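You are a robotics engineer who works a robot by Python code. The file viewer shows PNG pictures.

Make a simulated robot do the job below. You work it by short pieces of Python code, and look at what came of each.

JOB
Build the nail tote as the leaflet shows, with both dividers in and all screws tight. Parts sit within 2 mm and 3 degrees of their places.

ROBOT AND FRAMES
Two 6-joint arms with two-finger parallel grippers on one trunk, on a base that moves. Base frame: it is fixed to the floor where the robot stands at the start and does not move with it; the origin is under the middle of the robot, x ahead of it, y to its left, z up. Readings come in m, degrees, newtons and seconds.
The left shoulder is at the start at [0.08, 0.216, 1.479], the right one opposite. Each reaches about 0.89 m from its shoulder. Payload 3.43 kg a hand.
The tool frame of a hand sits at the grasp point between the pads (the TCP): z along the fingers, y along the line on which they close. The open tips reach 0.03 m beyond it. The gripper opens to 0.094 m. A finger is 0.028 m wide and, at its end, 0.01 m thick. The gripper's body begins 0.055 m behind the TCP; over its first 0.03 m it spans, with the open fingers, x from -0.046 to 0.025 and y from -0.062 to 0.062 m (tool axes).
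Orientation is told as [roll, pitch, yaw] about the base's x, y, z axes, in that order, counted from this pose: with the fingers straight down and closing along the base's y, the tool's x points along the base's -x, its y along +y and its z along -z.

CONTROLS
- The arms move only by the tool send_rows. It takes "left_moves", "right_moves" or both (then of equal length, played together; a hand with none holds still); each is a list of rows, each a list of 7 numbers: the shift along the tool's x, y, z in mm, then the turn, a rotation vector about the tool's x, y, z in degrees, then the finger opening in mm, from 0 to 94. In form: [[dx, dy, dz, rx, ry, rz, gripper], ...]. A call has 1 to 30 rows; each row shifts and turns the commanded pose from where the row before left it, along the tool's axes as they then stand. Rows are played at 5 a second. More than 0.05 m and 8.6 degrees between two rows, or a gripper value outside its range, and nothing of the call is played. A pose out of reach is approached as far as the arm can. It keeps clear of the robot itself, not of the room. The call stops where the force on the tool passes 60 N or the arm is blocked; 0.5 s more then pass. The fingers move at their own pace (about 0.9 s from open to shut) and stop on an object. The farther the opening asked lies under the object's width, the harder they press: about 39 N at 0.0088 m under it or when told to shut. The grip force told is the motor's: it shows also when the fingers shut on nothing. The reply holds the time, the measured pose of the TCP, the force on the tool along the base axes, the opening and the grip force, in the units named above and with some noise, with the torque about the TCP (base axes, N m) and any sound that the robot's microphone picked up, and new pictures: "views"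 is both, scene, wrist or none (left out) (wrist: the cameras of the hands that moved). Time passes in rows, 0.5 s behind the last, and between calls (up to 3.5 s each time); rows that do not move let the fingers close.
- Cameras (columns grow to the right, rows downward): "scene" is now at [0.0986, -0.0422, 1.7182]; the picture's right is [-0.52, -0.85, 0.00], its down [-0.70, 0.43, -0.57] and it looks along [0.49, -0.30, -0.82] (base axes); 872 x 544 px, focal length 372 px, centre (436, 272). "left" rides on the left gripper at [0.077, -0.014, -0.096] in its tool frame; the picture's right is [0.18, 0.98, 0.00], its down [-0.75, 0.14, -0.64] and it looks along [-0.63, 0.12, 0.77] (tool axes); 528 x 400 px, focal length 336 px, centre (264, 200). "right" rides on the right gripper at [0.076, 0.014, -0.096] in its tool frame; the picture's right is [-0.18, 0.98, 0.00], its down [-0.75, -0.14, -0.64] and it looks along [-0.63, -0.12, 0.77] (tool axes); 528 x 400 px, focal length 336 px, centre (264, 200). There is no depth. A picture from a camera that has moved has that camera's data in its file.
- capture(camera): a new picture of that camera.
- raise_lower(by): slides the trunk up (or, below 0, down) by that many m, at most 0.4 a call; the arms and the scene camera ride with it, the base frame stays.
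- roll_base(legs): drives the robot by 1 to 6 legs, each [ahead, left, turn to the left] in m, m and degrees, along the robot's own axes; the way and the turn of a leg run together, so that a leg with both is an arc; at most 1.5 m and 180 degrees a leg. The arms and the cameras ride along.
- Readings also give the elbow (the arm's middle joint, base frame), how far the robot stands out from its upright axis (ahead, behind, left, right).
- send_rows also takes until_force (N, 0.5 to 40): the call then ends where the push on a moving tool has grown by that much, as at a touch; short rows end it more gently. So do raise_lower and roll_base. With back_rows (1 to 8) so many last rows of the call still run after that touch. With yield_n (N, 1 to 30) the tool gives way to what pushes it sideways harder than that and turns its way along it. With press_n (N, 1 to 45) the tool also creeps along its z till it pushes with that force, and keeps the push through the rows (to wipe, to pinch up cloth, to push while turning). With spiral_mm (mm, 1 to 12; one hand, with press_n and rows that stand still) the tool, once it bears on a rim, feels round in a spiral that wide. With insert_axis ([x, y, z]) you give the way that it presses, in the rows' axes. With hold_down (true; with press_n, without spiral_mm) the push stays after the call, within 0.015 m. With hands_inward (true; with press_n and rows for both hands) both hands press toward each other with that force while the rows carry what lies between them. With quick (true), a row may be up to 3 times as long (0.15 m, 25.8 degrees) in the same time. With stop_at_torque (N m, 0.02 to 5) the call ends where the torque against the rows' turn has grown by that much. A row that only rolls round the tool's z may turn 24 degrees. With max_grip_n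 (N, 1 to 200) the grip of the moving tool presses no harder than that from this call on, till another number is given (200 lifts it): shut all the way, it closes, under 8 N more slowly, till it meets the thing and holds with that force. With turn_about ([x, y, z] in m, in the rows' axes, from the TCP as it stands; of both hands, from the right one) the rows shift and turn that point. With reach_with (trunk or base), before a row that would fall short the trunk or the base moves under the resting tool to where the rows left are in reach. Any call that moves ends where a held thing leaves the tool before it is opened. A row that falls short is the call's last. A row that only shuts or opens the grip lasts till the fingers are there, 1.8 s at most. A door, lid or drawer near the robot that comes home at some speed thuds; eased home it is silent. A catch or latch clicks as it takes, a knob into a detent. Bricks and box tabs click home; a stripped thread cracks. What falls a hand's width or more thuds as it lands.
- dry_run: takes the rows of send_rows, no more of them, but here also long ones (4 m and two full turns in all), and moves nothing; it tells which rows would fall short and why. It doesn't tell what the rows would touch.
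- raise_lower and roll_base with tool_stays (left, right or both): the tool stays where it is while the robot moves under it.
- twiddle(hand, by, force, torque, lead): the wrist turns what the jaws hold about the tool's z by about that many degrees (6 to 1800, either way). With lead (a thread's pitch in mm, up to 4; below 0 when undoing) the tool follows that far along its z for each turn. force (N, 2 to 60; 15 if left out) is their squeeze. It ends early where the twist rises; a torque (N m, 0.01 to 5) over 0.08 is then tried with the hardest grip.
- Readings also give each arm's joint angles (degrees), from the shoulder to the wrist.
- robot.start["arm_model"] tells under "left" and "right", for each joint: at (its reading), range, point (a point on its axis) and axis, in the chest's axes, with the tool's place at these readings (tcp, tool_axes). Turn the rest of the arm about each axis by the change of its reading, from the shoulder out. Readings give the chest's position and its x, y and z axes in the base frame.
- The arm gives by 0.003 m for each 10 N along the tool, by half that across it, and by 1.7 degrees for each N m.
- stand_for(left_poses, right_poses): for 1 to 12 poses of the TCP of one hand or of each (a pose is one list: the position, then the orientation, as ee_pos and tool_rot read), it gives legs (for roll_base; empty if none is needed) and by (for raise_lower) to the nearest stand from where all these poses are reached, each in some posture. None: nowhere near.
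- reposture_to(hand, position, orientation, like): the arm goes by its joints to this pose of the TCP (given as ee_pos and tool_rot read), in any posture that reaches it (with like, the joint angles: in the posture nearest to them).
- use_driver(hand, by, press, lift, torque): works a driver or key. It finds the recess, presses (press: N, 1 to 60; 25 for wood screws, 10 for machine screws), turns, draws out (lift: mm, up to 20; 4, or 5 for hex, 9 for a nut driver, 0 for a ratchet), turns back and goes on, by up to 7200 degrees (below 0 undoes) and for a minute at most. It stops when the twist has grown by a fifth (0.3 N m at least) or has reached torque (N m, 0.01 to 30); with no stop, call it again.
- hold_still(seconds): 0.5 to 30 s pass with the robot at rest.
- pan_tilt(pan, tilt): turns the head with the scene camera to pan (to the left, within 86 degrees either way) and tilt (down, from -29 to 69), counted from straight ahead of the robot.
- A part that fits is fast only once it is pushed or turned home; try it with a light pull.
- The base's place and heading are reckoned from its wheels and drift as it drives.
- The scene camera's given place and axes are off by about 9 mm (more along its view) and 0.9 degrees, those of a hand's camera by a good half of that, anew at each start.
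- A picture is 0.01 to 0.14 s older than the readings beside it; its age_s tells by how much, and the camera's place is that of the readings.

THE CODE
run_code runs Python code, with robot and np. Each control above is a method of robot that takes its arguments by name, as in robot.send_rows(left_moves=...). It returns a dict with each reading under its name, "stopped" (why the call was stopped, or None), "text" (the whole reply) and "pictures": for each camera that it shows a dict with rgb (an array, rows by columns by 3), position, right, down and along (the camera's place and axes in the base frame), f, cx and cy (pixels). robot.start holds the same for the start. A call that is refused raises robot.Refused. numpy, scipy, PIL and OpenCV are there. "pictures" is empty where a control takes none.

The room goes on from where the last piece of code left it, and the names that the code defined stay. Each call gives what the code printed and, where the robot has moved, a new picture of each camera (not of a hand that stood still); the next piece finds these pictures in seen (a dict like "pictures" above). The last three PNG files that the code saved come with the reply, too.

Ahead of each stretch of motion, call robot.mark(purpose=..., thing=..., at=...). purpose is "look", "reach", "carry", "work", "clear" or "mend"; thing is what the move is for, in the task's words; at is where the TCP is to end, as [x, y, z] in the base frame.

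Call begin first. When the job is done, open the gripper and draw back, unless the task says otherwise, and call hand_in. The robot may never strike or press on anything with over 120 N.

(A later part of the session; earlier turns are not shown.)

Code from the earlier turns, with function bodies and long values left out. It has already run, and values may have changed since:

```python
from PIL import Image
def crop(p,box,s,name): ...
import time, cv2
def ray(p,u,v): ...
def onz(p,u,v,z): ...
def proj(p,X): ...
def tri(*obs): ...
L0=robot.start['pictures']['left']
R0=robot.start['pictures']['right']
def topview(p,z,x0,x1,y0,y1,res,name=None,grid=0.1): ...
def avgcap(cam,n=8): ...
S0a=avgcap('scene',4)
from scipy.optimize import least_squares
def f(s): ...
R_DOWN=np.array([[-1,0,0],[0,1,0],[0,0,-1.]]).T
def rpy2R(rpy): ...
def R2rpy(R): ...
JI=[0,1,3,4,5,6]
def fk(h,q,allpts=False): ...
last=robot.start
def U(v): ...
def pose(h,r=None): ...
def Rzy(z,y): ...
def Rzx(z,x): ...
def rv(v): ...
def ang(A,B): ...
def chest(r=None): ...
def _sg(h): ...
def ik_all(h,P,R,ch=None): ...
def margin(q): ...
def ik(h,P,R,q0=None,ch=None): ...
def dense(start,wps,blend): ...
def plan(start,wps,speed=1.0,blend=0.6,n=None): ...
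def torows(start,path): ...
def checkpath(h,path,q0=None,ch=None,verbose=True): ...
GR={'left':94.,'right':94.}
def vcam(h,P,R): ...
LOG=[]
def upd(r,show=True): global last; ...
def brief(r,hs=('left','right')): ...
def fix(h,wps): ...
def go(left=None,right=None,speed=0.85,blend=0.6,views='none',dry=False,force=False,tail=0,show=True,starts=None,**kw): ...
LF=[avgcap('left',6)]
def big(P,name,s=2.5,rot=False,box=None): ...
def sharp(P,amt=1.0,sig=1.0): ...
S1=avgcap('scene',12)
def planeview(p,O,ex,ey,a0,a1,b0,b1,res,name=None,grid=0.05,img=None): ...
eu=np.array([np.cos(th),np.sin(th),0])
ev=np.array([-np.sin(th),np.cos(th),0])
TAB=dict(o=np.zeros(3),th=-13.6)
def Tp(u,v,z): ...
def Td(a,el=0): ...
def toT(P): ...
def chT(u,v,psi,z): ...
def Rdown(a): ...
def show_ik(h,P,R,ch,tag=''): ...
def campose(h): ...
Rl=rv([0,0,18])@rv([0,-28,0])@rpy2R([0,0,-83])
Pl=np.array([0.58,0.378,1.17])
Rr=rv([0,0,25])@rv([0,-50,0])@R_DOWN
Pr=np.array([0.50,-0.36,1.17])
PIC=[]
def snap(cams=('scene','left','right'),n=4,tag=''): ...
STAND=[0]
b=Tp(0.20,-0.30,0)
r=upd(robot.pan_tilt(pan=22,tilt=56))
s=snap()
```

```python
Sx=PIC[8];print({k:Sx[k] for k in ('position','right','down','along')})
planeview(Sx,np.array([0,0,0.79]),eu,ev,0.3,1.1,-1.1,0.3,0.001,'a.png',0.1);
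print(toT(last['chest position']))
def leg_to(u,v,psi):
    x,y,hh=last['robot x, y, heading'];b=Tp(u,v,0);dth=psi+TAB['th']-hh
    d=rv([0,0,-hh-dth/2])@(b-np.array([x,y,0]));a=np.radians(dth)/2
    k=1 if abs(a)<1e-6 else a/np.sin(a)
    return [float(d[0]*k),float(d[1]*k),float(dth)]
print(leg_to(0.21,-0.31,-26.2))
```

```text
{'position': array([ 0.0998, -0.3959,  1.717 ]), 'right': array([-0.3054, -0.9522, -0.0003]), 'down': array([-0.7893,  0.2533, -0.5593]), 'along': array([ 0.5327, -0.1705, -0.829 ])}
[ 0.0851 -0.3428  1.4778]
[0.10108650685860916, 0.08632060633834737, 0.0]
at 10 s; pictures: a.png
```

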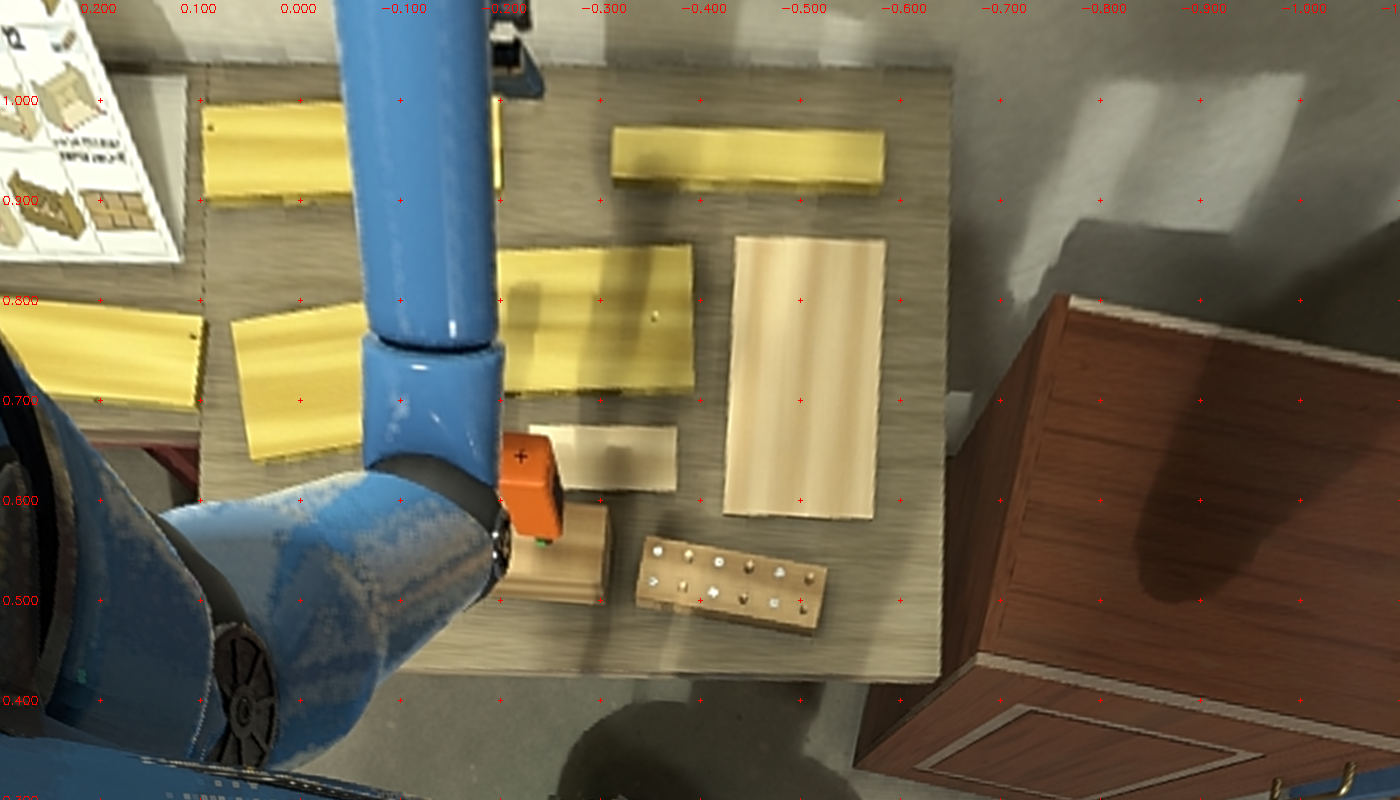

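```python
ZT=0.79
OBS={}   # name -> (centre in table frame, half sizes, yaw deg or matrix)
def setobs():
    OBS.update(table=([0.73,-0.265,ZT-0.02],[0.305,0.378,0.02],0),ext=([0.85,0.33,ZT-0.02],[0.185,0.225,0.02],0),
      wall=([1.14,0,1.0],[0.1,2,1.0],0),cab=([0.60,-1.0,0.36],[0.21,0.26,0.36],-12),
      dblock=([0.538,-0.205,ZT+0.033],[0.042,0.095,0.033],-3),sblock=([0.51,-0.425,ZT+0.03],[0.035,0.095,0.03],-9),
      blue=([0.54,-0.17,ZT+0.12],[0.018,0.018,0.085],0),orange=([0.535,-0.25,ZT+0.135],[0.025,0.028,0.09],0),
      leaf=([0.93,0.335,0.92],[0.10,0.21,0.13],0))
setobs()
def sdbox(X,c,hs,yaw):
    M=rv([0,0,yaw]) if np.isscalar(yaw) else yaw
    d=np.abs((X-np.array(c))@M)-np.array(hs)
    return np.linalg.norm(np.maximum(d,0),axis=1)+np.minimum(d.max(1),0)
def armspheres(h,q,g,ch):
    P,A,pts=fk(h,q,True);cp,cR=ch
    sh,el,wr=pts[1],pts[2],pts[4];S=[];names=[]
    def add(p,r,n): S.append([*p,r]);names.append(n)
    for t in np.linspace(0,1,8): add(sh+(el-sh)*t,0.06,'upper')
    for t in np.linspace(0,1,6): add(pts[3]+(wr-pts[3])*t,0.045,'fore')
    add(pts[3]*0.5+el*0.5,0.055,'fore')
    add(wr,0.045,'wrist');add(P-A[:,2]*0.155,0.04,'wrist');add(P-A[:,2]*0.12,0.04,'wrist')
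    for y in (-0.045,-0.022,0,0.022,0.045):
        for x in (-0.029,0.008):
            for z in (-0.072,-0.098): add(P+A@[x,y,z],0.018,'body')
    add(P+A@[0.083,-0.014*_sg(h),-0.104],0.024,'cam');add(P+A@[0.05,-0.014*_sg(h),-0.13],0.015,'cam')
    for sgn in (-1,1):
        for x in (-0.009,0.009):
            add(P+A@[x,sgn*(g/2000+0.005),0.025],0.005,'finger');add(P+A@[x,sgn*(g/2000+0.005),0.012],0.005,'finger')
        for z in (-0.005,-0.025,-0.045): add(P+A@[0,sgn*(g/2000+0.008),z],0.013,'fingerb')
    S=np.array(S);S[:,:3]=S[:,:3]@cR.T+cp
    return S,names
def clear(h,qs,gs,ch=None,other=None,ignore=(),lim=0.03):
    ch=ch or chest();res={}
    Rt=rv([0,0,TAB['th']])
    for i,(q,g) in enumerate(zip(qs,gs)):
        S,names=armspheres(h,q,g,ch);X=(S[:,:3]-TAB['o'])@Rt
        for n,(c,hs,yaw) in OBS.items():
            if n in ignore: continue
            d=sdbox(X,c,hs,yaw)-S[:,3];j=d.argmin()
            if d[j]<lim and (n not in res or d[j]<res[n][0]): res[n]=(round(float(d[j]),3),names[j],i)
        if other is not None:
            oh='right' if h=='left' else 'left';oq,og=other[min(i,len(other)-1)]
            S2,n2=armspheres(oh,oq,og,ch);D=np.linalg.norm(S[:,None,:3]-S2[None,:,:3],axis=2)-S[:,3:]-S2[None,:,3]
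            a,b=np.unravel_index(D.argmin(),D.shape)
            if D[a,b]<lim and ('arm' not in res or D[a,b]<res['arm'][0]): res['arm']=(round(float(D[a,b]),3),names[a]+'-'+n2[b],i)
    return res
def go(left=None,right=None,speed=0.85,blend=0.6,views='none',dry=False,force=False,tail=0,show=True,starts=None,ignore=(),**kw):
    W={h:fix(h,w) for h,w in (('left',left),('right',right)) if w}
    st={h:(starts[h] if starts and h in starts else pose(h))+(GR[h],) for h in W}
    n=max(len(plan(st[h],W[h],speed,blend)) for h in W)
    paths={h:plan(st[h],W[h],speed,blend,n) for h in W}
    ok=True;QS={}
    for h in W:
        QS[h]=checkpath(h,paths[h],verbose=show or dry)
        if QS[h] is None or min(margin(q) for q in QS[h])<0.5: ok=False
    if all(QS[h] is not None for h in W):
        for h in W:
            oh='right' if h=='left' else 'left'
            other=list(zip(QS[oh],[p[2] for p in paths[oh]])) if oh in W else [(np.array(last[oh+'_joint angles']),GR[oh])]
            c=clear(h,QS[h],[p[2] for p in paths[h]],other=other,ignore=ignore)
            if c and (show or dry): print('  near:',c)
            if any(v[0]<0 and not v[1].startswith('finger') for v in c.values()): ok=False;print('  CLASH',h,c)
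    rows={h:torows(st[h],paths[h]) for h in W}
    for h in W: rows[h]+= [[0,0,0,0,0,0,rows[h][-1][6]]]*tail
    n+=tail
    if dry:
        if n<=30: print(robot.dry_run(**{h+'_moves':rows[h] for h in W})['text'][:900])
        return paths
    if not ok and not force: raise RuntimeError('path not ok')
    for i in range(0,n,30):
        r=robot.send_rows(**{h+'_moves':rows[h][i:i+30] for h in W},views=views if i+30>=n else 'none',**kw)
        for h in W: GR[h]=rows[h][min(i+29,n-1)][6]
        upd(r,show and (i+30>=n or r['stopped'] is not None))
        if r['stopped']: break
    return r
def trial(h,P,R,ch,g=94,tag='',q0=None):
    q=ik(h,P,R,q0,ch)
    if q is None: print(tag,'no ik');return
    print(tag,q.round(0)[JI],'m %.0f'%margin(q),clear(h,[q],[g],ch));return q
for zc in (1.478,1.35,1.33):
    ch=chT(0.23,-0.32,-26,zc)
    for z in (1.0,0.87,0.822): trial('left',Tp(0.944,-0.385,z),Rdown(-90),ch,tag='%.2f %.2f'%(zc,z))
print(clear('left',[np.array(last['left_joint angles'])],[94],chT(0.23,-0.32,-26,1.478),lim=0.1))
```

```text
1.48 1.00 [  4.  43.  48.   0. -91. -68.] m 24 {'wall': (0.028, 'fingerb', 0)}
1.48 0.87 no ik
1.48 0.82 no ik
1.35 1.00 [   4.   45.   67.    0. -112.  -68.] m 3 {'wall': (0.028, 'fingerb', 0)}
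1.35 0.87 [  4.  43.  47.   0. -90. -68.] m 25 {'wall': (0.028, 'fingerb', 0)}
1.35 0.82 [  4.  47.  32.   0. -78. -68.] m 30 {'table': (0.002, 'finger', 0), 'wall': (0.028, 'fingerb', 0)}
1.33 1.00 [   4.   46.   68.    0. -115.  -68.] m 0 {'wall': (0.028, 'fingerb', 0)}
1.33 0.87 [  4.  43.  52.   0. -94. -68.] m 21 {'wall': (0.028, 'fingerb', 0)}
1.33 0.82 [  4.  44.  40.   0. -84. -68.] m 31 {'table': (0.002, 'finger', 0), 'wall': (0.028, 'fingerb', 0)}
{'wall': (0.059, 'finger', 0), 'orange': (0.089, 'upper', 0)}
at 10 s; pictures: none, as the robot has not moved
```

```python
robot.mark(purpose='reach',thing='handle',at=Tp(0.944,-0.385,0.822).tolist())
lg=leg_to(0.228,-0.325,-26.2);print(lg)
r=upd(robot.roll_base(legs=[lg]));STAND[0]=2
print(r['robot x, y, heading'],toT(r['chest position']))
s=snap()
print(s['scene']['position'],r['pictures']['scene']['position'])
big(s['left'],'a.png',2.5)
```

```text
[0.12385974530462326, 0.08080883614348386, 0.0]
t 12.1 stopped: None
  left [0.8403, -0.4492, 1.1681] [27.7, -3.8, -105.5] F [0.1, 0.8, -0.2] T [0.03, 0.03, 0.0] w 0.0941 gf 0.0
  right [0.3077, -0.9665, 1.172] [0.0, -49.9, -14.4] F [-0.1, 0.2, 0.8] T [-0.01, 0.0, -0.01] w 0.0942 gf 0.1
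[0.1505, -0.3675, -39.5] [ 0.2344 -0.3238  1.4775]
pics {'scene': 11, 'left': 12, 'right': 13}
[ 0.2501 -0.4134  1.7168] [ 0.2501 -0.4134  1.7168]
at 12 s; pictures: scene, right, left, a.png
```

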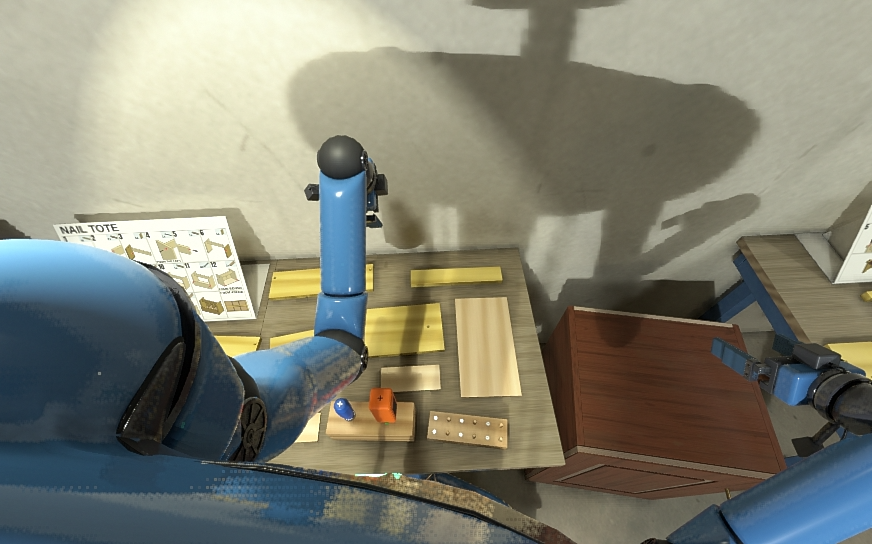

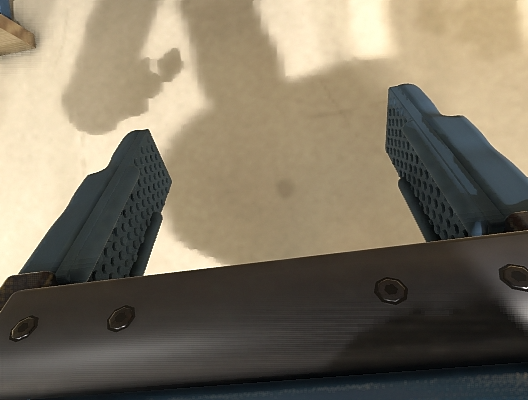

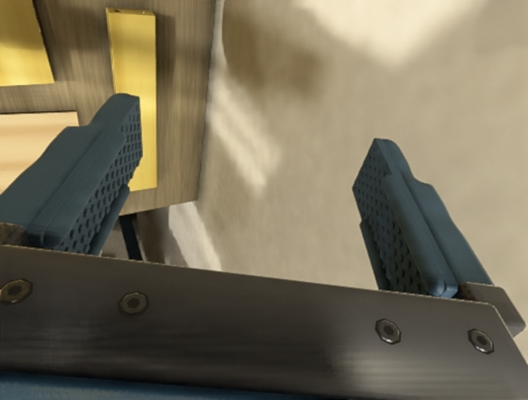

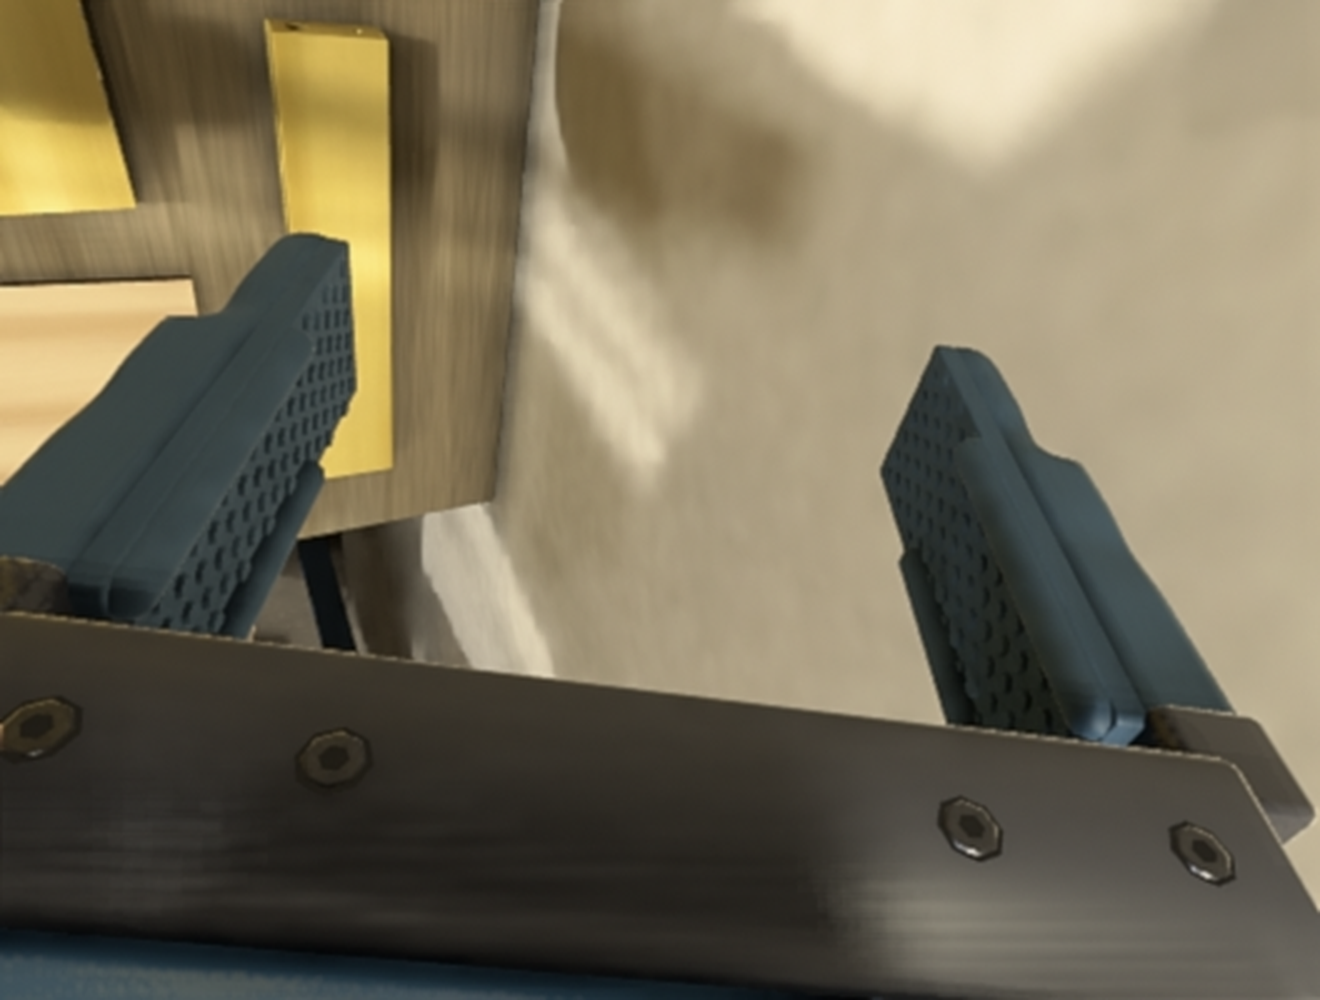

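```python
r=go(left=[(Tp(0.93,-0.265,0.985),rv(Td(90)*-4)@Rdown(-90))],tail=1)
s=snap(('scene','left'))
big(s['left'],'a.png',2.5)
for h in ('left',):
    p,R=pose(h);P=s[h];print(R.T@(P['position']-p),R.T@np.column_stack([P['right'],P['down'],P['along']]))
print(toT(pose('left')[0]))
```

```text
left rows 6 min margin 10.3 max step 9.8 end [ 15.  29.   0.  70.  -1. -95. -79.]
t 13.8 stopped: None
  left [0.8409, -0.475, 0.985] [4.2, 0.3, -103.4] F [-0.3, -0.3, -0.3] T [0.02, 0.0, -0.01] w 0.0941 gf 0.0
  right [0.3049, -0.9661, 1.1722] [0.1, -50.1, -14.6] F [0.6, -0.2, 0.0] T [-0.01, -0.01, 0.0] w 0.0942 gf 0.2
  > left joints allow a turn about the tool's z of: [90.0, -250.0]
pics {'scene': 14, 'left': 15}
[ 0.0758 -0.0136 -0.0958] [[ 0.186  -0.7529 -0.6311]
 [ 0.9825  0.1423  0.1198]
 [-0.0005 -0.6425  0.7662]]
[ 0.929 -0.264  0.985]
at 14 s; pictures: scene, left, a.png
```

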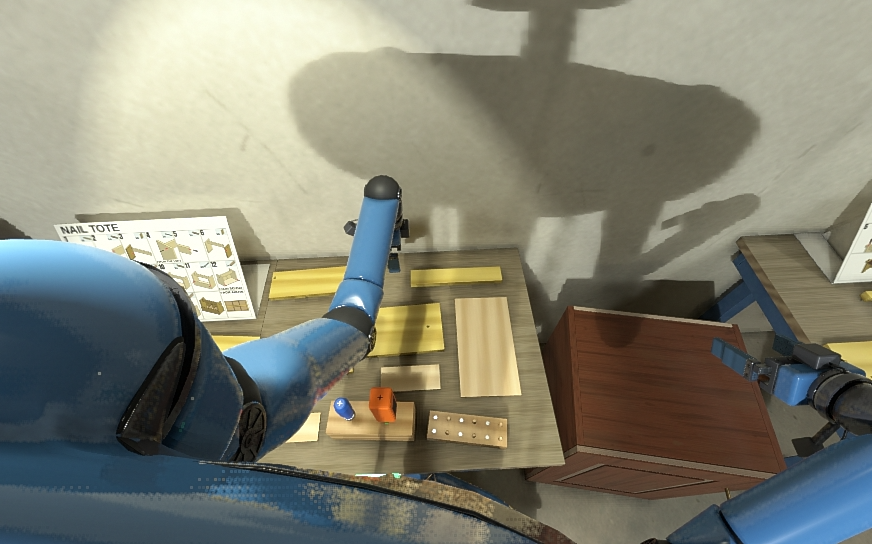

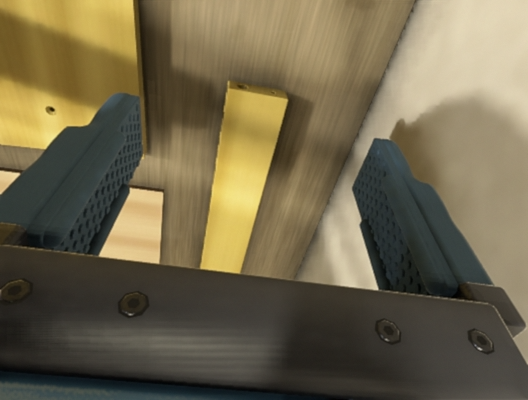

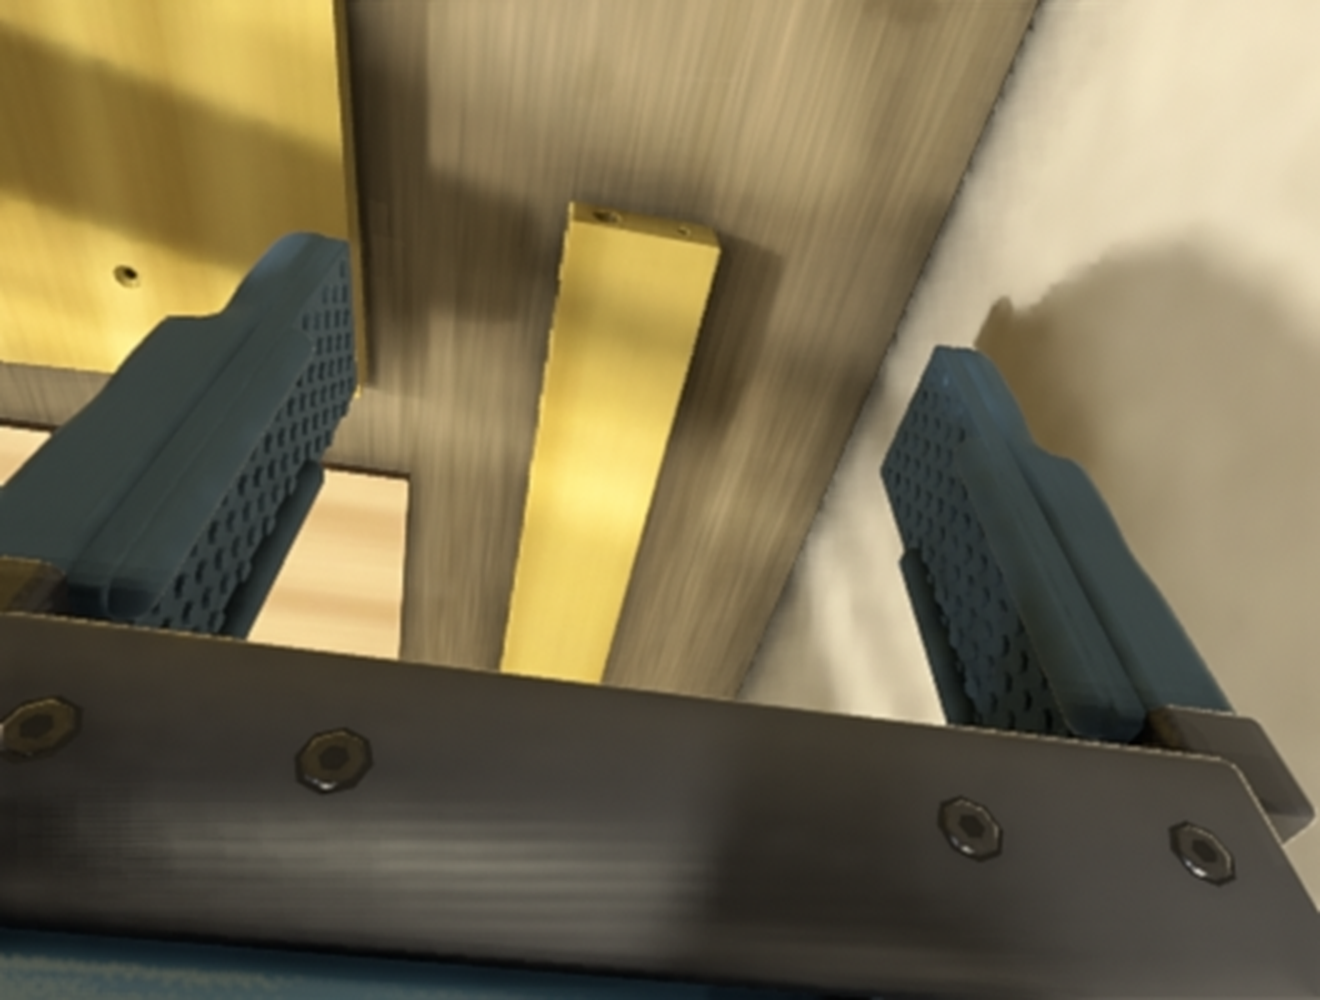

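```python
from scipy.ndimage import map_coordinates
# ---------- parameter store ----------
PAR={};PRI={}
def par(n,v,sig=None):
    PAR[n]=np.atleast_1d(np.array(v,float))
    if sig is not None: PRI[n]=(PAR[n].copy(),np.broadcast_to(np.array(sig,float),PAR[n].shape).copy())
par('c_scene',np.zeros(7),[.005,.005,.008,.6,.6,.6,.002]);par('c_left',np.zeros(7),[.003,.003,.004,.35,.35,.35,.002]);par('c_right',np.zeros(7),[.003,.003,.004,.35,.35,.35,.002])
par('st0',np.zeros(3),1e-6);par('st1',np.zeros(3),[.02,.02,2]);par('st2',np.zeros(3),[.02,.02,2])
par('zt',[0.79],0.03);par('t',[0.014],0.003);par('tp',[0.004],0.0007)
par('dE',[0.207,0.135],0.02);par('dS',[0.292,0.085],0.02);par('dH',[0.265,0.048],0.02);par('dB',[0.275,0.148],0.02);par('dD',[0.148,0.062],0.02)
par('hE',[0.040],0.01);par('hS',[0.007,0.018],0.005)
INIT=dict(E1=(0.722,-0.040,-80.5),E2=(0.772,-0.283,-88.5),S1=(0.742,0.25,-95),S2=(0.942,-0.047,-88),H=(0.938,-0.445,-90.7),B=(0.72,-0.50,-2),D1=(0.54,-0.004,-90.3),D2=(0.638,-0.297,-90.7))
for n,v in INIT.items(): par(n,v,[.05,.05,10])
RT0=rv([0,0,-13.6])
def dims(n):
    k=n[0];d=PAR['d'+k];return np.array([d[0],d[1],PAR['tp'][0] if k in 'BD' else PAR['t'][0]])
def partT(n):
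    u,v,a=PAR[n];return np.array([u,v,PAR['zt'][0]+dims(n)[2]/2]),rv([0,0,a])
def standT(k):
    """odometry frame at stand k -> table frame"""
    s=PAR['st%d'%k];return rv([0,0,s[2]])@RT0.T,np.array([s[0],s[1],0])
def camfix(P):
    c=PAR['c_'+P['cam']];A=np.column_stack([P['right'],P['down'],P['along']]);u_,_,vt=np.linalg.svd(A);A=u_@vt
    A2=A@rv(c[3:6]);return dict(P,position=P['position']+A@c[:3],right=A2[:,0],down=A2[:,1],along=A2[:,2],f=P['f']*(1+c[6]))
def camT(P):
    C=camfix(P);R,t=standT(P['stand'])
    return dict(C,position=R@C['position']+t,right=R@C['right'],down=R@C['down'],along=R@C['along'])
def loc(n,k):
    d=dims(n)/2
    if k=='hole': return np.array([d[0]-PAR['hE'][0],0,d[2]])
    if k in ('h+','h-'): return np.array([(1 if k=='h+' else -1)*(d[0]-PAR['hS'][0]),d[1]-PAR['hS'][1],d[2]])
    return d*np.array(k)
def ptT(n,k):
    c,R=partT(n);return c+R@loc(n,k)
PT=[]   # (pic, part, key, u, v, sigma)
def addpts(i,L,sig=0.7):
    for n,k,u,v in L: PT.append((i,n,k,u,v,sig))
FL,BLk,FR,BRk=(-1,-1,1),(-1,1,1),(1,-1,1),(1,1,1)  # for boards whose x points to -v
addpts(1,[('D1',BLk,236.8,69.2),('D1',FL,262,7.3),('E1','hole',46.8,131.2),('E1',FL,203,116.5),('E1',BLk,187,206),('S1',FR,234,170.5),('S1',BRk,205.5,215.5),('S1',BLk,368,280.5),('S1','h+',216,208)])
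addpts(9,[('E2','hole',119.3,34.3),('E2',FR,59.5,69.5),('E2',BRk,180.3,64.5),('B',(1,1,1),189,91.5),('B',(1,-1,1),183,172),('H',BRk,238.5,165),('H',BLk,269.5,4.5)])
addpts(12,[('H',FL,110,13.2),('H',BLk,155.2,15.6),('H',BRk,156.4,187.2),('E2',BRk,53,82.6),('B',(1,1,1),76.8,111.8)])
addpts(15,[('H',FL,228,88.6),('H',BLk,288,99),('E2','hole',50.4,110),('B',(1,1,1),163.6,191.6)])
addpts(2,[('B',(-1,-1,1),316,198.6)])
def fromtop(i,a1,b1,res,L):
    for n,k,c,r_ in L:
        u,v=proj(PIC[i],np.array([0,0,0.79])+eu*(a1-r_*res)+ev*(b1-c*res));PT.append((i,n,k,u,v,0.6))
fromtop(4,1.1,0.6,0.0009,[('E1','hole',784,409),('E1',BLk,586,361),('E1',BRk,815,326),('E1',FR,836,479),('E1',FL,608,512),('E2','hole',1060,356),('E2',BLk,865,283),('E2',BRk,1101,276),('E2',FR,1103,431),('H',BLk,1014,145),('H',BRk,1316,147),('B',(1,1,1),1147,266),('B',(1,-1,1),1313,271),('B',(-1,-1,1),1301,580),('B',(-1,1,1),1133,576),('D1',BLk,589,588),('D1',BRk,755,589),('D1',FR,754,659),('D1',FL,588,657),('D2',BLk,914,477),('D2',BRk,1081,478),('D2',FR,1081,550),('S1',BLk,226,326),('S1',BRk,554,355),('S1','h+',543,377),('S1','h-',232,349),('S1',FL,217,420),('S2',BLk,553,124),('S2',BRk,885,111),('S2','h+',877,132),('S2','h-',562,146),('S2',FR,887,207)])
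fromtop(8,1.1,0.3,0.001,[('E2','hole',655,317),('E2',BRk,691,245),('H',BLk,613,127),('H',BRk,885,130),('B',(1,1,1),736,237),('B',(1,-1,1),886,240),('B',(-1,-1,1),873,519),('B',(-1,1,1),724,514),('D2',BRk,677,426),('D2',FR,677,491),('S1','h+',194,337),('S2','h-',210,129),('E1',BLk,231,323)])
for i in (11,14): addpts(i,[('B',(1,1,1),455.8,298.3),('B',(1,-1,1),507,297),('B',(-1,-1,1),521,395.3),('B',(-1,1,1),460.5,397),('E2','hole',427.5,326.5),('H',BLk,411,270),('H',BRk,500.5,267)],1.0)
EDG=[]  # (pic, fn giving the two 3D ends in table frame, pts Nx2, sigma)
def solve(free,resfn,loss='soft_l1',verbose=True):
    sz=[len(PAR[n]) for n in free];x0=np.concatenate([PAR[n] for n in free])
    sc=np.concatenate([np.minimum(PRI[n][1],np.where(PRI[n][1]>0.1,1,0.01)) if n in PRI else np.full(len(PAR[n]),0.01) for n in free])
    def put(x):
        k=0
        for n,s_ in zip(free,sz): PAR[n]=x[k:k+s_].copy();k+=s_
    def f(y):
        put(x0+y*sc);r=resfn()
        if loss: r=np.sign(r)*np.sqrt(2*4*(np.sqrt(1+(r/2)**2)-1))
        return np.concatenate([r]+[(PAR[n]-PRI[n][0])/PRI[n][1] for n in free if n in PRI])
    s=least_squares(f,np.zeros_like(x0),diff_step=None,x_scale=1.0,max_nfev=40);put(x0+s.x*sc)
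    sd=np.sqrt(np.diag(np.linalg.pinv(s.jac.T@s.jac)))*sc;k=0
    if verbose:
        print('rms',np.sqrt(np.mean(resfn()**2)).round(2))
        for n,s_ in zip(free,sz): print(n,PAR[n],'+-',sd[k:k+s_]);k+=s_
    return s
def res_all():
    C={};r=[]
    for i,n,k,u,v,sg in PT:
        if i not in C:C[i]=camT(PIC[i])
        r.append((proj(C[i],ptT(n,k))-[u,v])/sg)
    for i,fn,pts,sg in EDG:
        if i not in C:C[i]=camT(PIC[i])
        a,b=proj(C[i],np.array(fn()));d=U(b-a);r.append(((pts-a)@[-d[1],d[0]])/sg)
    return np.concatenate(r)
FREE=['c_scene','c_left','c_right','st1','st2','zt','t','dE','dS','dH','dB','dD','hE','hS']+list(INIT)
solve(FREE,res_all);
```

```text
rms 0.44
c_scene [ 0.0004 -0.0061 -0.0132  0.2206 -0.8783  0.2682 -0.0006] +- [0.0033 0.0038 0.0048 0.1918 0.1734 0.2197 0.0019]
c_left [ 0.0025 -0.      0.0023 -0.0969 -0.292  -0.5106  0.0009] +- [0.0014 0.0012 0.0019 0.18   0.2101 0.1719 0.0019]
c_right [ 0.0007  0.0027 -0.0002 -0.2598  0.0663  0.0405 -0.    ] +- [0.0026 0.0023 0.004  0.2968 0.3137 0.3488 0.002 ]
st1 [-0.0002  0.0057 -0.0785] +- [0.0014 0.0024 0.1463]
st2 [-0.0053 -0.002   0.3945] +- [0.0022 0.0034 0.2198]
zt [0.8023] +- [0.0022]
t [0.0151] +- [0.0011]
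dE [0.2077 0.1379] +- [0.0014 0.001 ]
dS [0.2958 0.0876] +- [0.002  0.0013]
dH [0.2683 0.0489] +- [0.0017 0.0007]
dB [0.2786 0.1493] +- [0.0018 0.0011]
dD [0.1494 0.0635] +- [0.0014 0.0008]
hE [0.0372] +- [0.0007]
hS [0.0069 0.0199] +- [0.0008 0.0011]
E1 [  0.722   -0.0241 -81.6309] +- [0.0012 0.0008 0.3252]
E2 [  0.7776  -0.267  -88.4988] +- [0.0017 0.0016 0.4154]
S1 [  0.7512   0.2691 -95.5326] +- [0.002  0.0019 0.3319]
S2 [  0.9505  -0.0309 -87.9916] +- [0.0025 0.0017 0.5186]
H [  0.9393  -0.4257 -90.9838] +- [0.0027 0.0024 0.341 ]
B [ 0.7245 -0.4839 -2.3186] +- [0.0021 0.0023 0.3019]
D1 [  0.5456   0.0104 -90.8173] +- [0.001  0.0009 0.507 ]
D2 [  0.6439  -0.2818 -90.5525] +- [0.0016 0.0016 0.8226]
at 14 s; pictures: none, as the robot has not moved
```

```python
def img(P): return P['mean'] if 'mean' in P else (np.mean(P['ims'],0) if 'ims' in P else P['rgb'].astype(np.float32))
def samp(im,xy):
    return np.stack([map_coordinates(im[...,c],[xy[...,1]-0.5,xy[...,0]-0.5],order=1,mode='nearest') for c in range(3)],-1)
def meas_edge(P,a,b,win=2.5,pol=0,inward=None,thr=8,step=2.0,trim=2.5,mask=None,tol=0.45,minn=6,feat=None):
    """a,b pixel ends. pol=+1: brighter on the 'inward' side. returns inlier edge points"""
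    im=img(P);H,W=im.shape[:2];L=np.linalg.norm(b-a)
    if L<2*trim+6 or L>5000: return None
    d=(b-a)/L;n=np.array([-d[1],d[0]])
    if inward is not None and (inward-a)@n<0: n=-n
    ts=np.arange(trim,L-trim,step);c=a+ts[:,None]*d
    k=(c[:,0]>win+2)&(c[:,0]<W-win-2)&(c[:,1]>win+2)&(c[:,1]<H-win-2)
    if mask is not None: k&=mask[np.clip(c[:,1].astype(int),0,H-1),np.clip(c[:,0].astype(int),0,W-1)]
    c=c[k];ts=ts[k]
    if len(c)<minn: return None
    ss=np.arange(-win-0.75,win+0.76,0.25)
    pr=np.mean([samp(im,c[:,None]+ss[None,:,None]*n+o*d) for o in (-0.7,0,0.7)],0)
    if feat is not None: pr=feat(pr)[...,None]
    g=(pr[:,6:]-pr[:,:-6])/1.5;sm=ss[3:-3]
    G=np.linalg.norm(g,axis=2)/np.sqrt(g.shape[2]) if pol==0 else pol*g.mean(2)
    j=G.argmax(1);ok=(j>1)&(j<len(sm)-2)&(G.max(1)>thr);j=np.clip(j,2,len(sm)-3);i=np.arange(len(c))
    y0,y1,y2=G[i,j-2],G[i,j],G[i,j+2];off=sm[j]+0.5*np.clip(0.5*(y0-y2)/np.minimum(y0-2*y1+y2,-1e-6),-1,1)
    c,ts,off=c[ok],ts[ok],off[ok]
    if len(c)<minn: return None
    best=None;rng=np.random.default_rng(0)
    for _ in range(60):
        p,q=rng.choice(len(c),2,replace=False);sl=(off[p]-off[q])/(ts[p]-ts[q])
        if abs(sl)>max(0.03,2*win/max(ts[-1]-ts[0],1)*0.7): continue
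        inl=np.abs(off-off[p]-sl*(ts-ts[p]))<tol
        if best is None or inl.sum()>best.sum(): best=inl
    if best is None or best.sum()<max(minn,0.3*len(i)): return None
    return c[best]+off[best,None]*n
def condense(pts):
    m=pts.mean(0);u_,s_,vt=np.linalg.svd(pts-m,full_matrices=False);sd=s_[0]/np.sqrt(len(pts))
    return np.array([m-vt[0]*sd,m+vt[0]*sd])
def armmask(P):
    H,W=P['rgb'].shape[:2];m=np.ones((H,W),np.uint8);rd=P['read'];C=camfix(P)
    if P['cam']=='scene':
        for h in ('left','right'):
            S,_=armspheres(h,np.array(rd[h+'_joint angles']),rd[h+'_grip_width']*1000,chest(rd))
            for x in S:
                z=(x[:3]-C['position'])@C['along']
                if z>0.05:
                    u,v=proj(C,x[:3])
                    if abs(u)<3000 and abs(v)<3000: cv2.circle(m,(int(u),int(v)),int(x[3]*C['f']/z*1.15+2),0,-1)
    else:
        a=cv2.GaussianBlur(img(P),(0,0),0.8);bl=(a[...,2]>a[...,0]*0.95)&(a[...,0]<200)
        m[cv2.dilate(bl.astype(np.uint8),np.ones((9,9)))>0]=0
        yy,xx=np.mgrid[:H,:W]
        m[yy>(240+xx*0.118 if P['cam']=='left' else 285-xx*0.115)]=0
    return m>0
TOPE=[((1,1,1),(1,-1,1)),((1,-1,1),(-1,-1,1)),((-1,-1,1),(-1,1,1)),((-1,1,1),(1,1,1))]
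def collect(i,names,win=2.0):
    P=PIC[i];C=camT(P);mk=armmask(P);out=[]
    for n in names:
        c,R=partT(n)
        if (c-C['position'])@C['along']<0.05: continue
        for ka,kb in TOPE:
            if min((ptT(n,k)-C['position'])@C['along'] for k in (ka,kb))<0.03: continue
            a,b=proj(C,np.array([ptT(n,ka),ptT(n,kb)]))
            pts=meas_edge(P,a,b,win,1,proj(C,ptT(n,(0,0,1))),mask=mk)
            if pts is not None: out.append((i,(lambda n=n,ka=ka,kb=kb:(ptT(n,ka),ptT(n,kb))),condense(pts),0.15+0.5/np.sqrt(len(pts))))
    return out
def drawbox(im,C,c,R,d,s,off=(0,0),col=(255,0,0)):
    V=np.array([[x,y,z] for x in(-1,1) for y in(-1,1) for z in(-1,1)]);X=c+(V*np.array(d)/2)@R.T
    for a in range(8):
        for b in range(a+1,8):
            if (V[a]!=V[b]).sum()==1:
                L=X[a]+np.linspace(0,1,12)[:,None]*(X[b]-X[a]);L=L[(L-C['position'])@C['along']>0.02]
                if len(L)>1: cv2.polylines(im,[np.clip((proj(C,L)-off)*s*16-8,-1e6,1e6).astype(np.int32)],False,col,1,cv2.LINE_AA,4)
def canvas(P,s,box=None):
    im=Image.fromarray(P['rgb']);box=box or (0,0,im.width,im.height);im=im.crop(box)
    return np.array(im.resize((int(im.width*s),int(im.height*s)),Image.LANCZOS)),np.array(box[:2])
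def overlay(i,names,name,s=2.5,box=None):
    P=PIC[i];im,off=canvas(P,s,box);C=camT(P)
    for n in names: drawbox(im,C,*partT(n),dims(n),s,off)
    for e in EDG:
        if e[0]==i:
            for p in e[2]: cv2.circle(im,tuple(((p-off)*s).astype(int).tolist()),2,(0,0,255),-1)
    Image.fromarray(im).save(name)
PT=[(i,n,k,u,v,sg*(1 if isinstance(k,str) else 2)) for i,n,k,u,v,sg in PT]
for it in range(2):
    EDG=[]
    for i in (1,2,4,6,8,9,11,12,14,15): EDG+=collect(i,list(INIT),2.0 if it==0 else 1.5)
    print(len(EDG));solve(FREE,res_all,verbose=it==1)
overlay(4,list(INIT),'a.png',4,(210,180,580,380));overlay(15,list(INIT),'b.png',2.5,(0,0,400,290))
```

```text
120
121
rms 0.47
c_scene [ 0.0011 -0.0128 -0.0168 -0.0666 -0.8802  0.1718 -0.0008] +- [0.0015 0.0019 0.0026 0.0956 0.0786 0.0624 0.0019]
c_left [ 0.0035 -0.0003  0.0012 -0.1614 -0.2936 -0.6161  0.0024] +- [0.0007 0.0005 0.001  0.0748 0.0951 0.0519 0.0017]
c_right [-0.0008  0.0035  0.0002 -0.344  -0.0148 -0.2755  0.    ] +- [0.0021 0.002  0.004  0.2729 0.2635 0.241  0.002 ]
st1 [-0.0003  0.0039  0.0253] +- [0.0003 0.0009 0.047 ]
st2 [-0.0026  0.0019  0.1357] +- [0.0005 0.001  0.057 ]
zt [0.8032] +- [0.001]
t [0.0139] +- [0.0003]
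dE [0.2095 0.1398] +- [0.0005 0.0003]
dS [0.2981 0.0901] +- [0.001  0.0003]
dH [0.2701 0.0498] +- [0.0007 0.0002]
dB [0.2789 0.1496] +- [0.0007 0.0004]
dD [0.1494 0.0636] +- [0.0005 0.0003]
hE [0.0383] +- [0.0004]
hS [0.0075 0.0216] +- [0.0006 0.0008]
E1 [  0.7233  -0.0238 -81.5436] +- [0.0005 0.0003 0.1285]
E2 [  0.7795  -0.2675 -88.5434] +- [0.0005 0.0008 0.1212]
S1 [  0.752    0.2708 -95.431 ] +- [0.0009 0.0008 0.1146]
S2 [  0.9517  -0.0299 -88.2895] +- [0.0011 0.0006 0.2194]
H [  0.941   -0.4268 -91.1268] +- [0.0007 0.0013 0.111 ]
B [ 0.7262 -0.4851 -2.0747] +- [0.0005 0.0012 0.1087]
D1 [  0.5456   0.0109 -90.7212] +- [0.0003 0.0003 0.1832]
D2 [  0.6453  -0.2827 -90.8526] +- [0.0004 0.0007 0.216 ]
at 14 s; pictures: a.png, b.png
```

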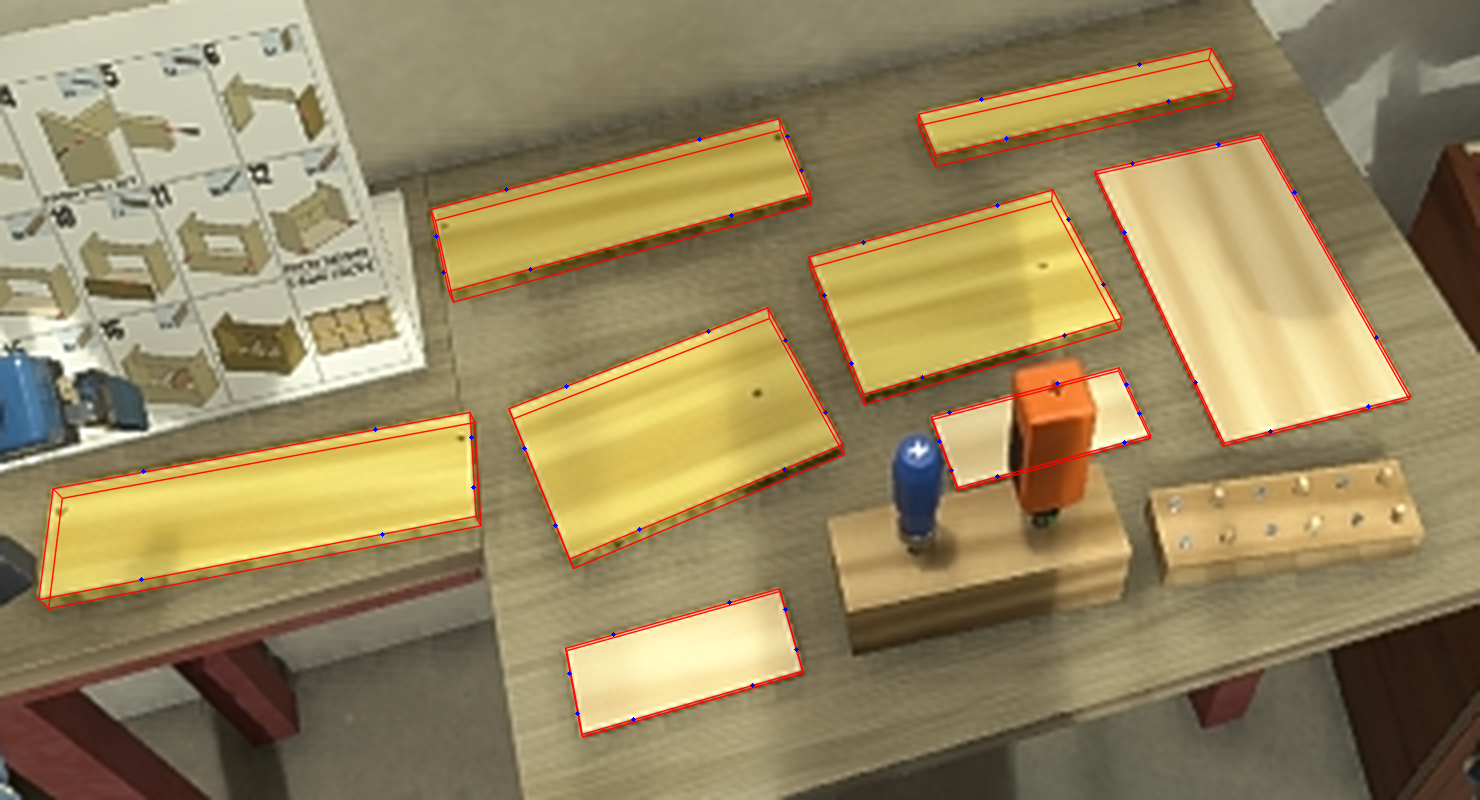

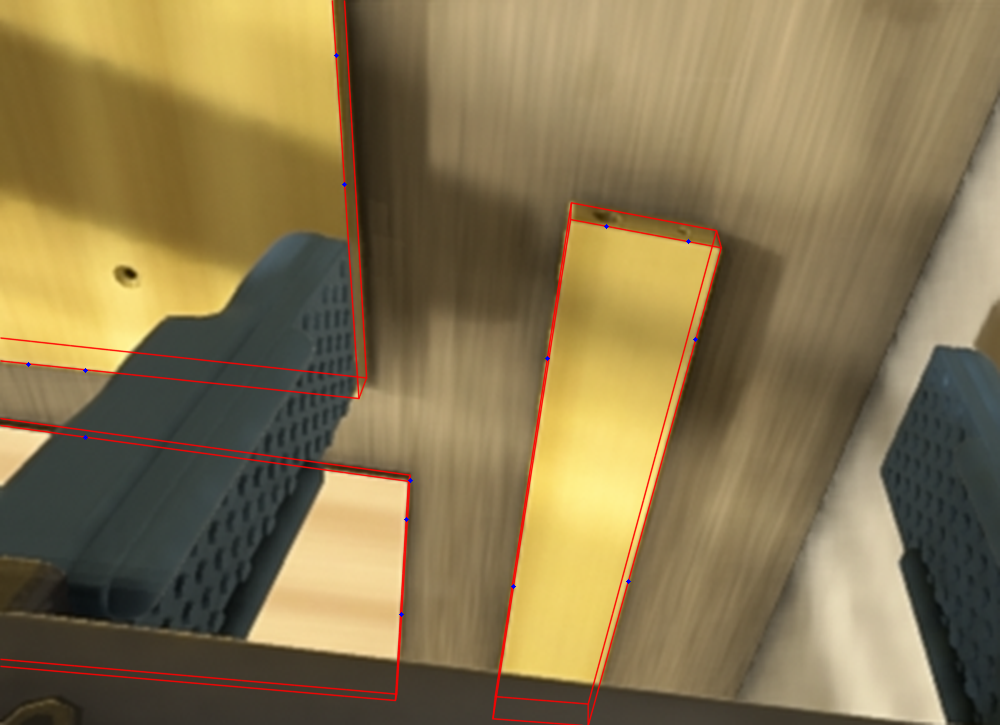

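```python
def zoom(i,box,s,name,grid=10):
    P=PIC[i] if isinstance(i,int) else i
    Q=dict(P,rgb=np.clip(img(P),0,255).astype(np.uint8));im,off=canvas(Q,s,box)
    if grid:
        for x in range(int(np.ceil(box[0]/grid))*grid,box[2],grid):
            c=int((x-box[0])*s);cv2.line(im,(c,0),(c,8),(255,0,0),1);cv2.putText(im,str(x),(c-12,20),0,0.4,(255,0,0),1)
        for y in range(int(np.ceil(box[1]/grid))*grid,box[3],grid):
            c=int((y-box[1])*s);cv2.line(im,(0,c),(8,c),(255,0,0),1);cv2.putText(im,str(y),(10,c+4),0,0.4,(255,0,0),1)
    if name: Image.fromarray(im).save(name)
    return im
zoom(14,(320,375,520,455),8,'a.png');zoom(8,(350,310,500,390),8,'b.png')
```

```text
at 14 s; pictures: a.png, b.png
```

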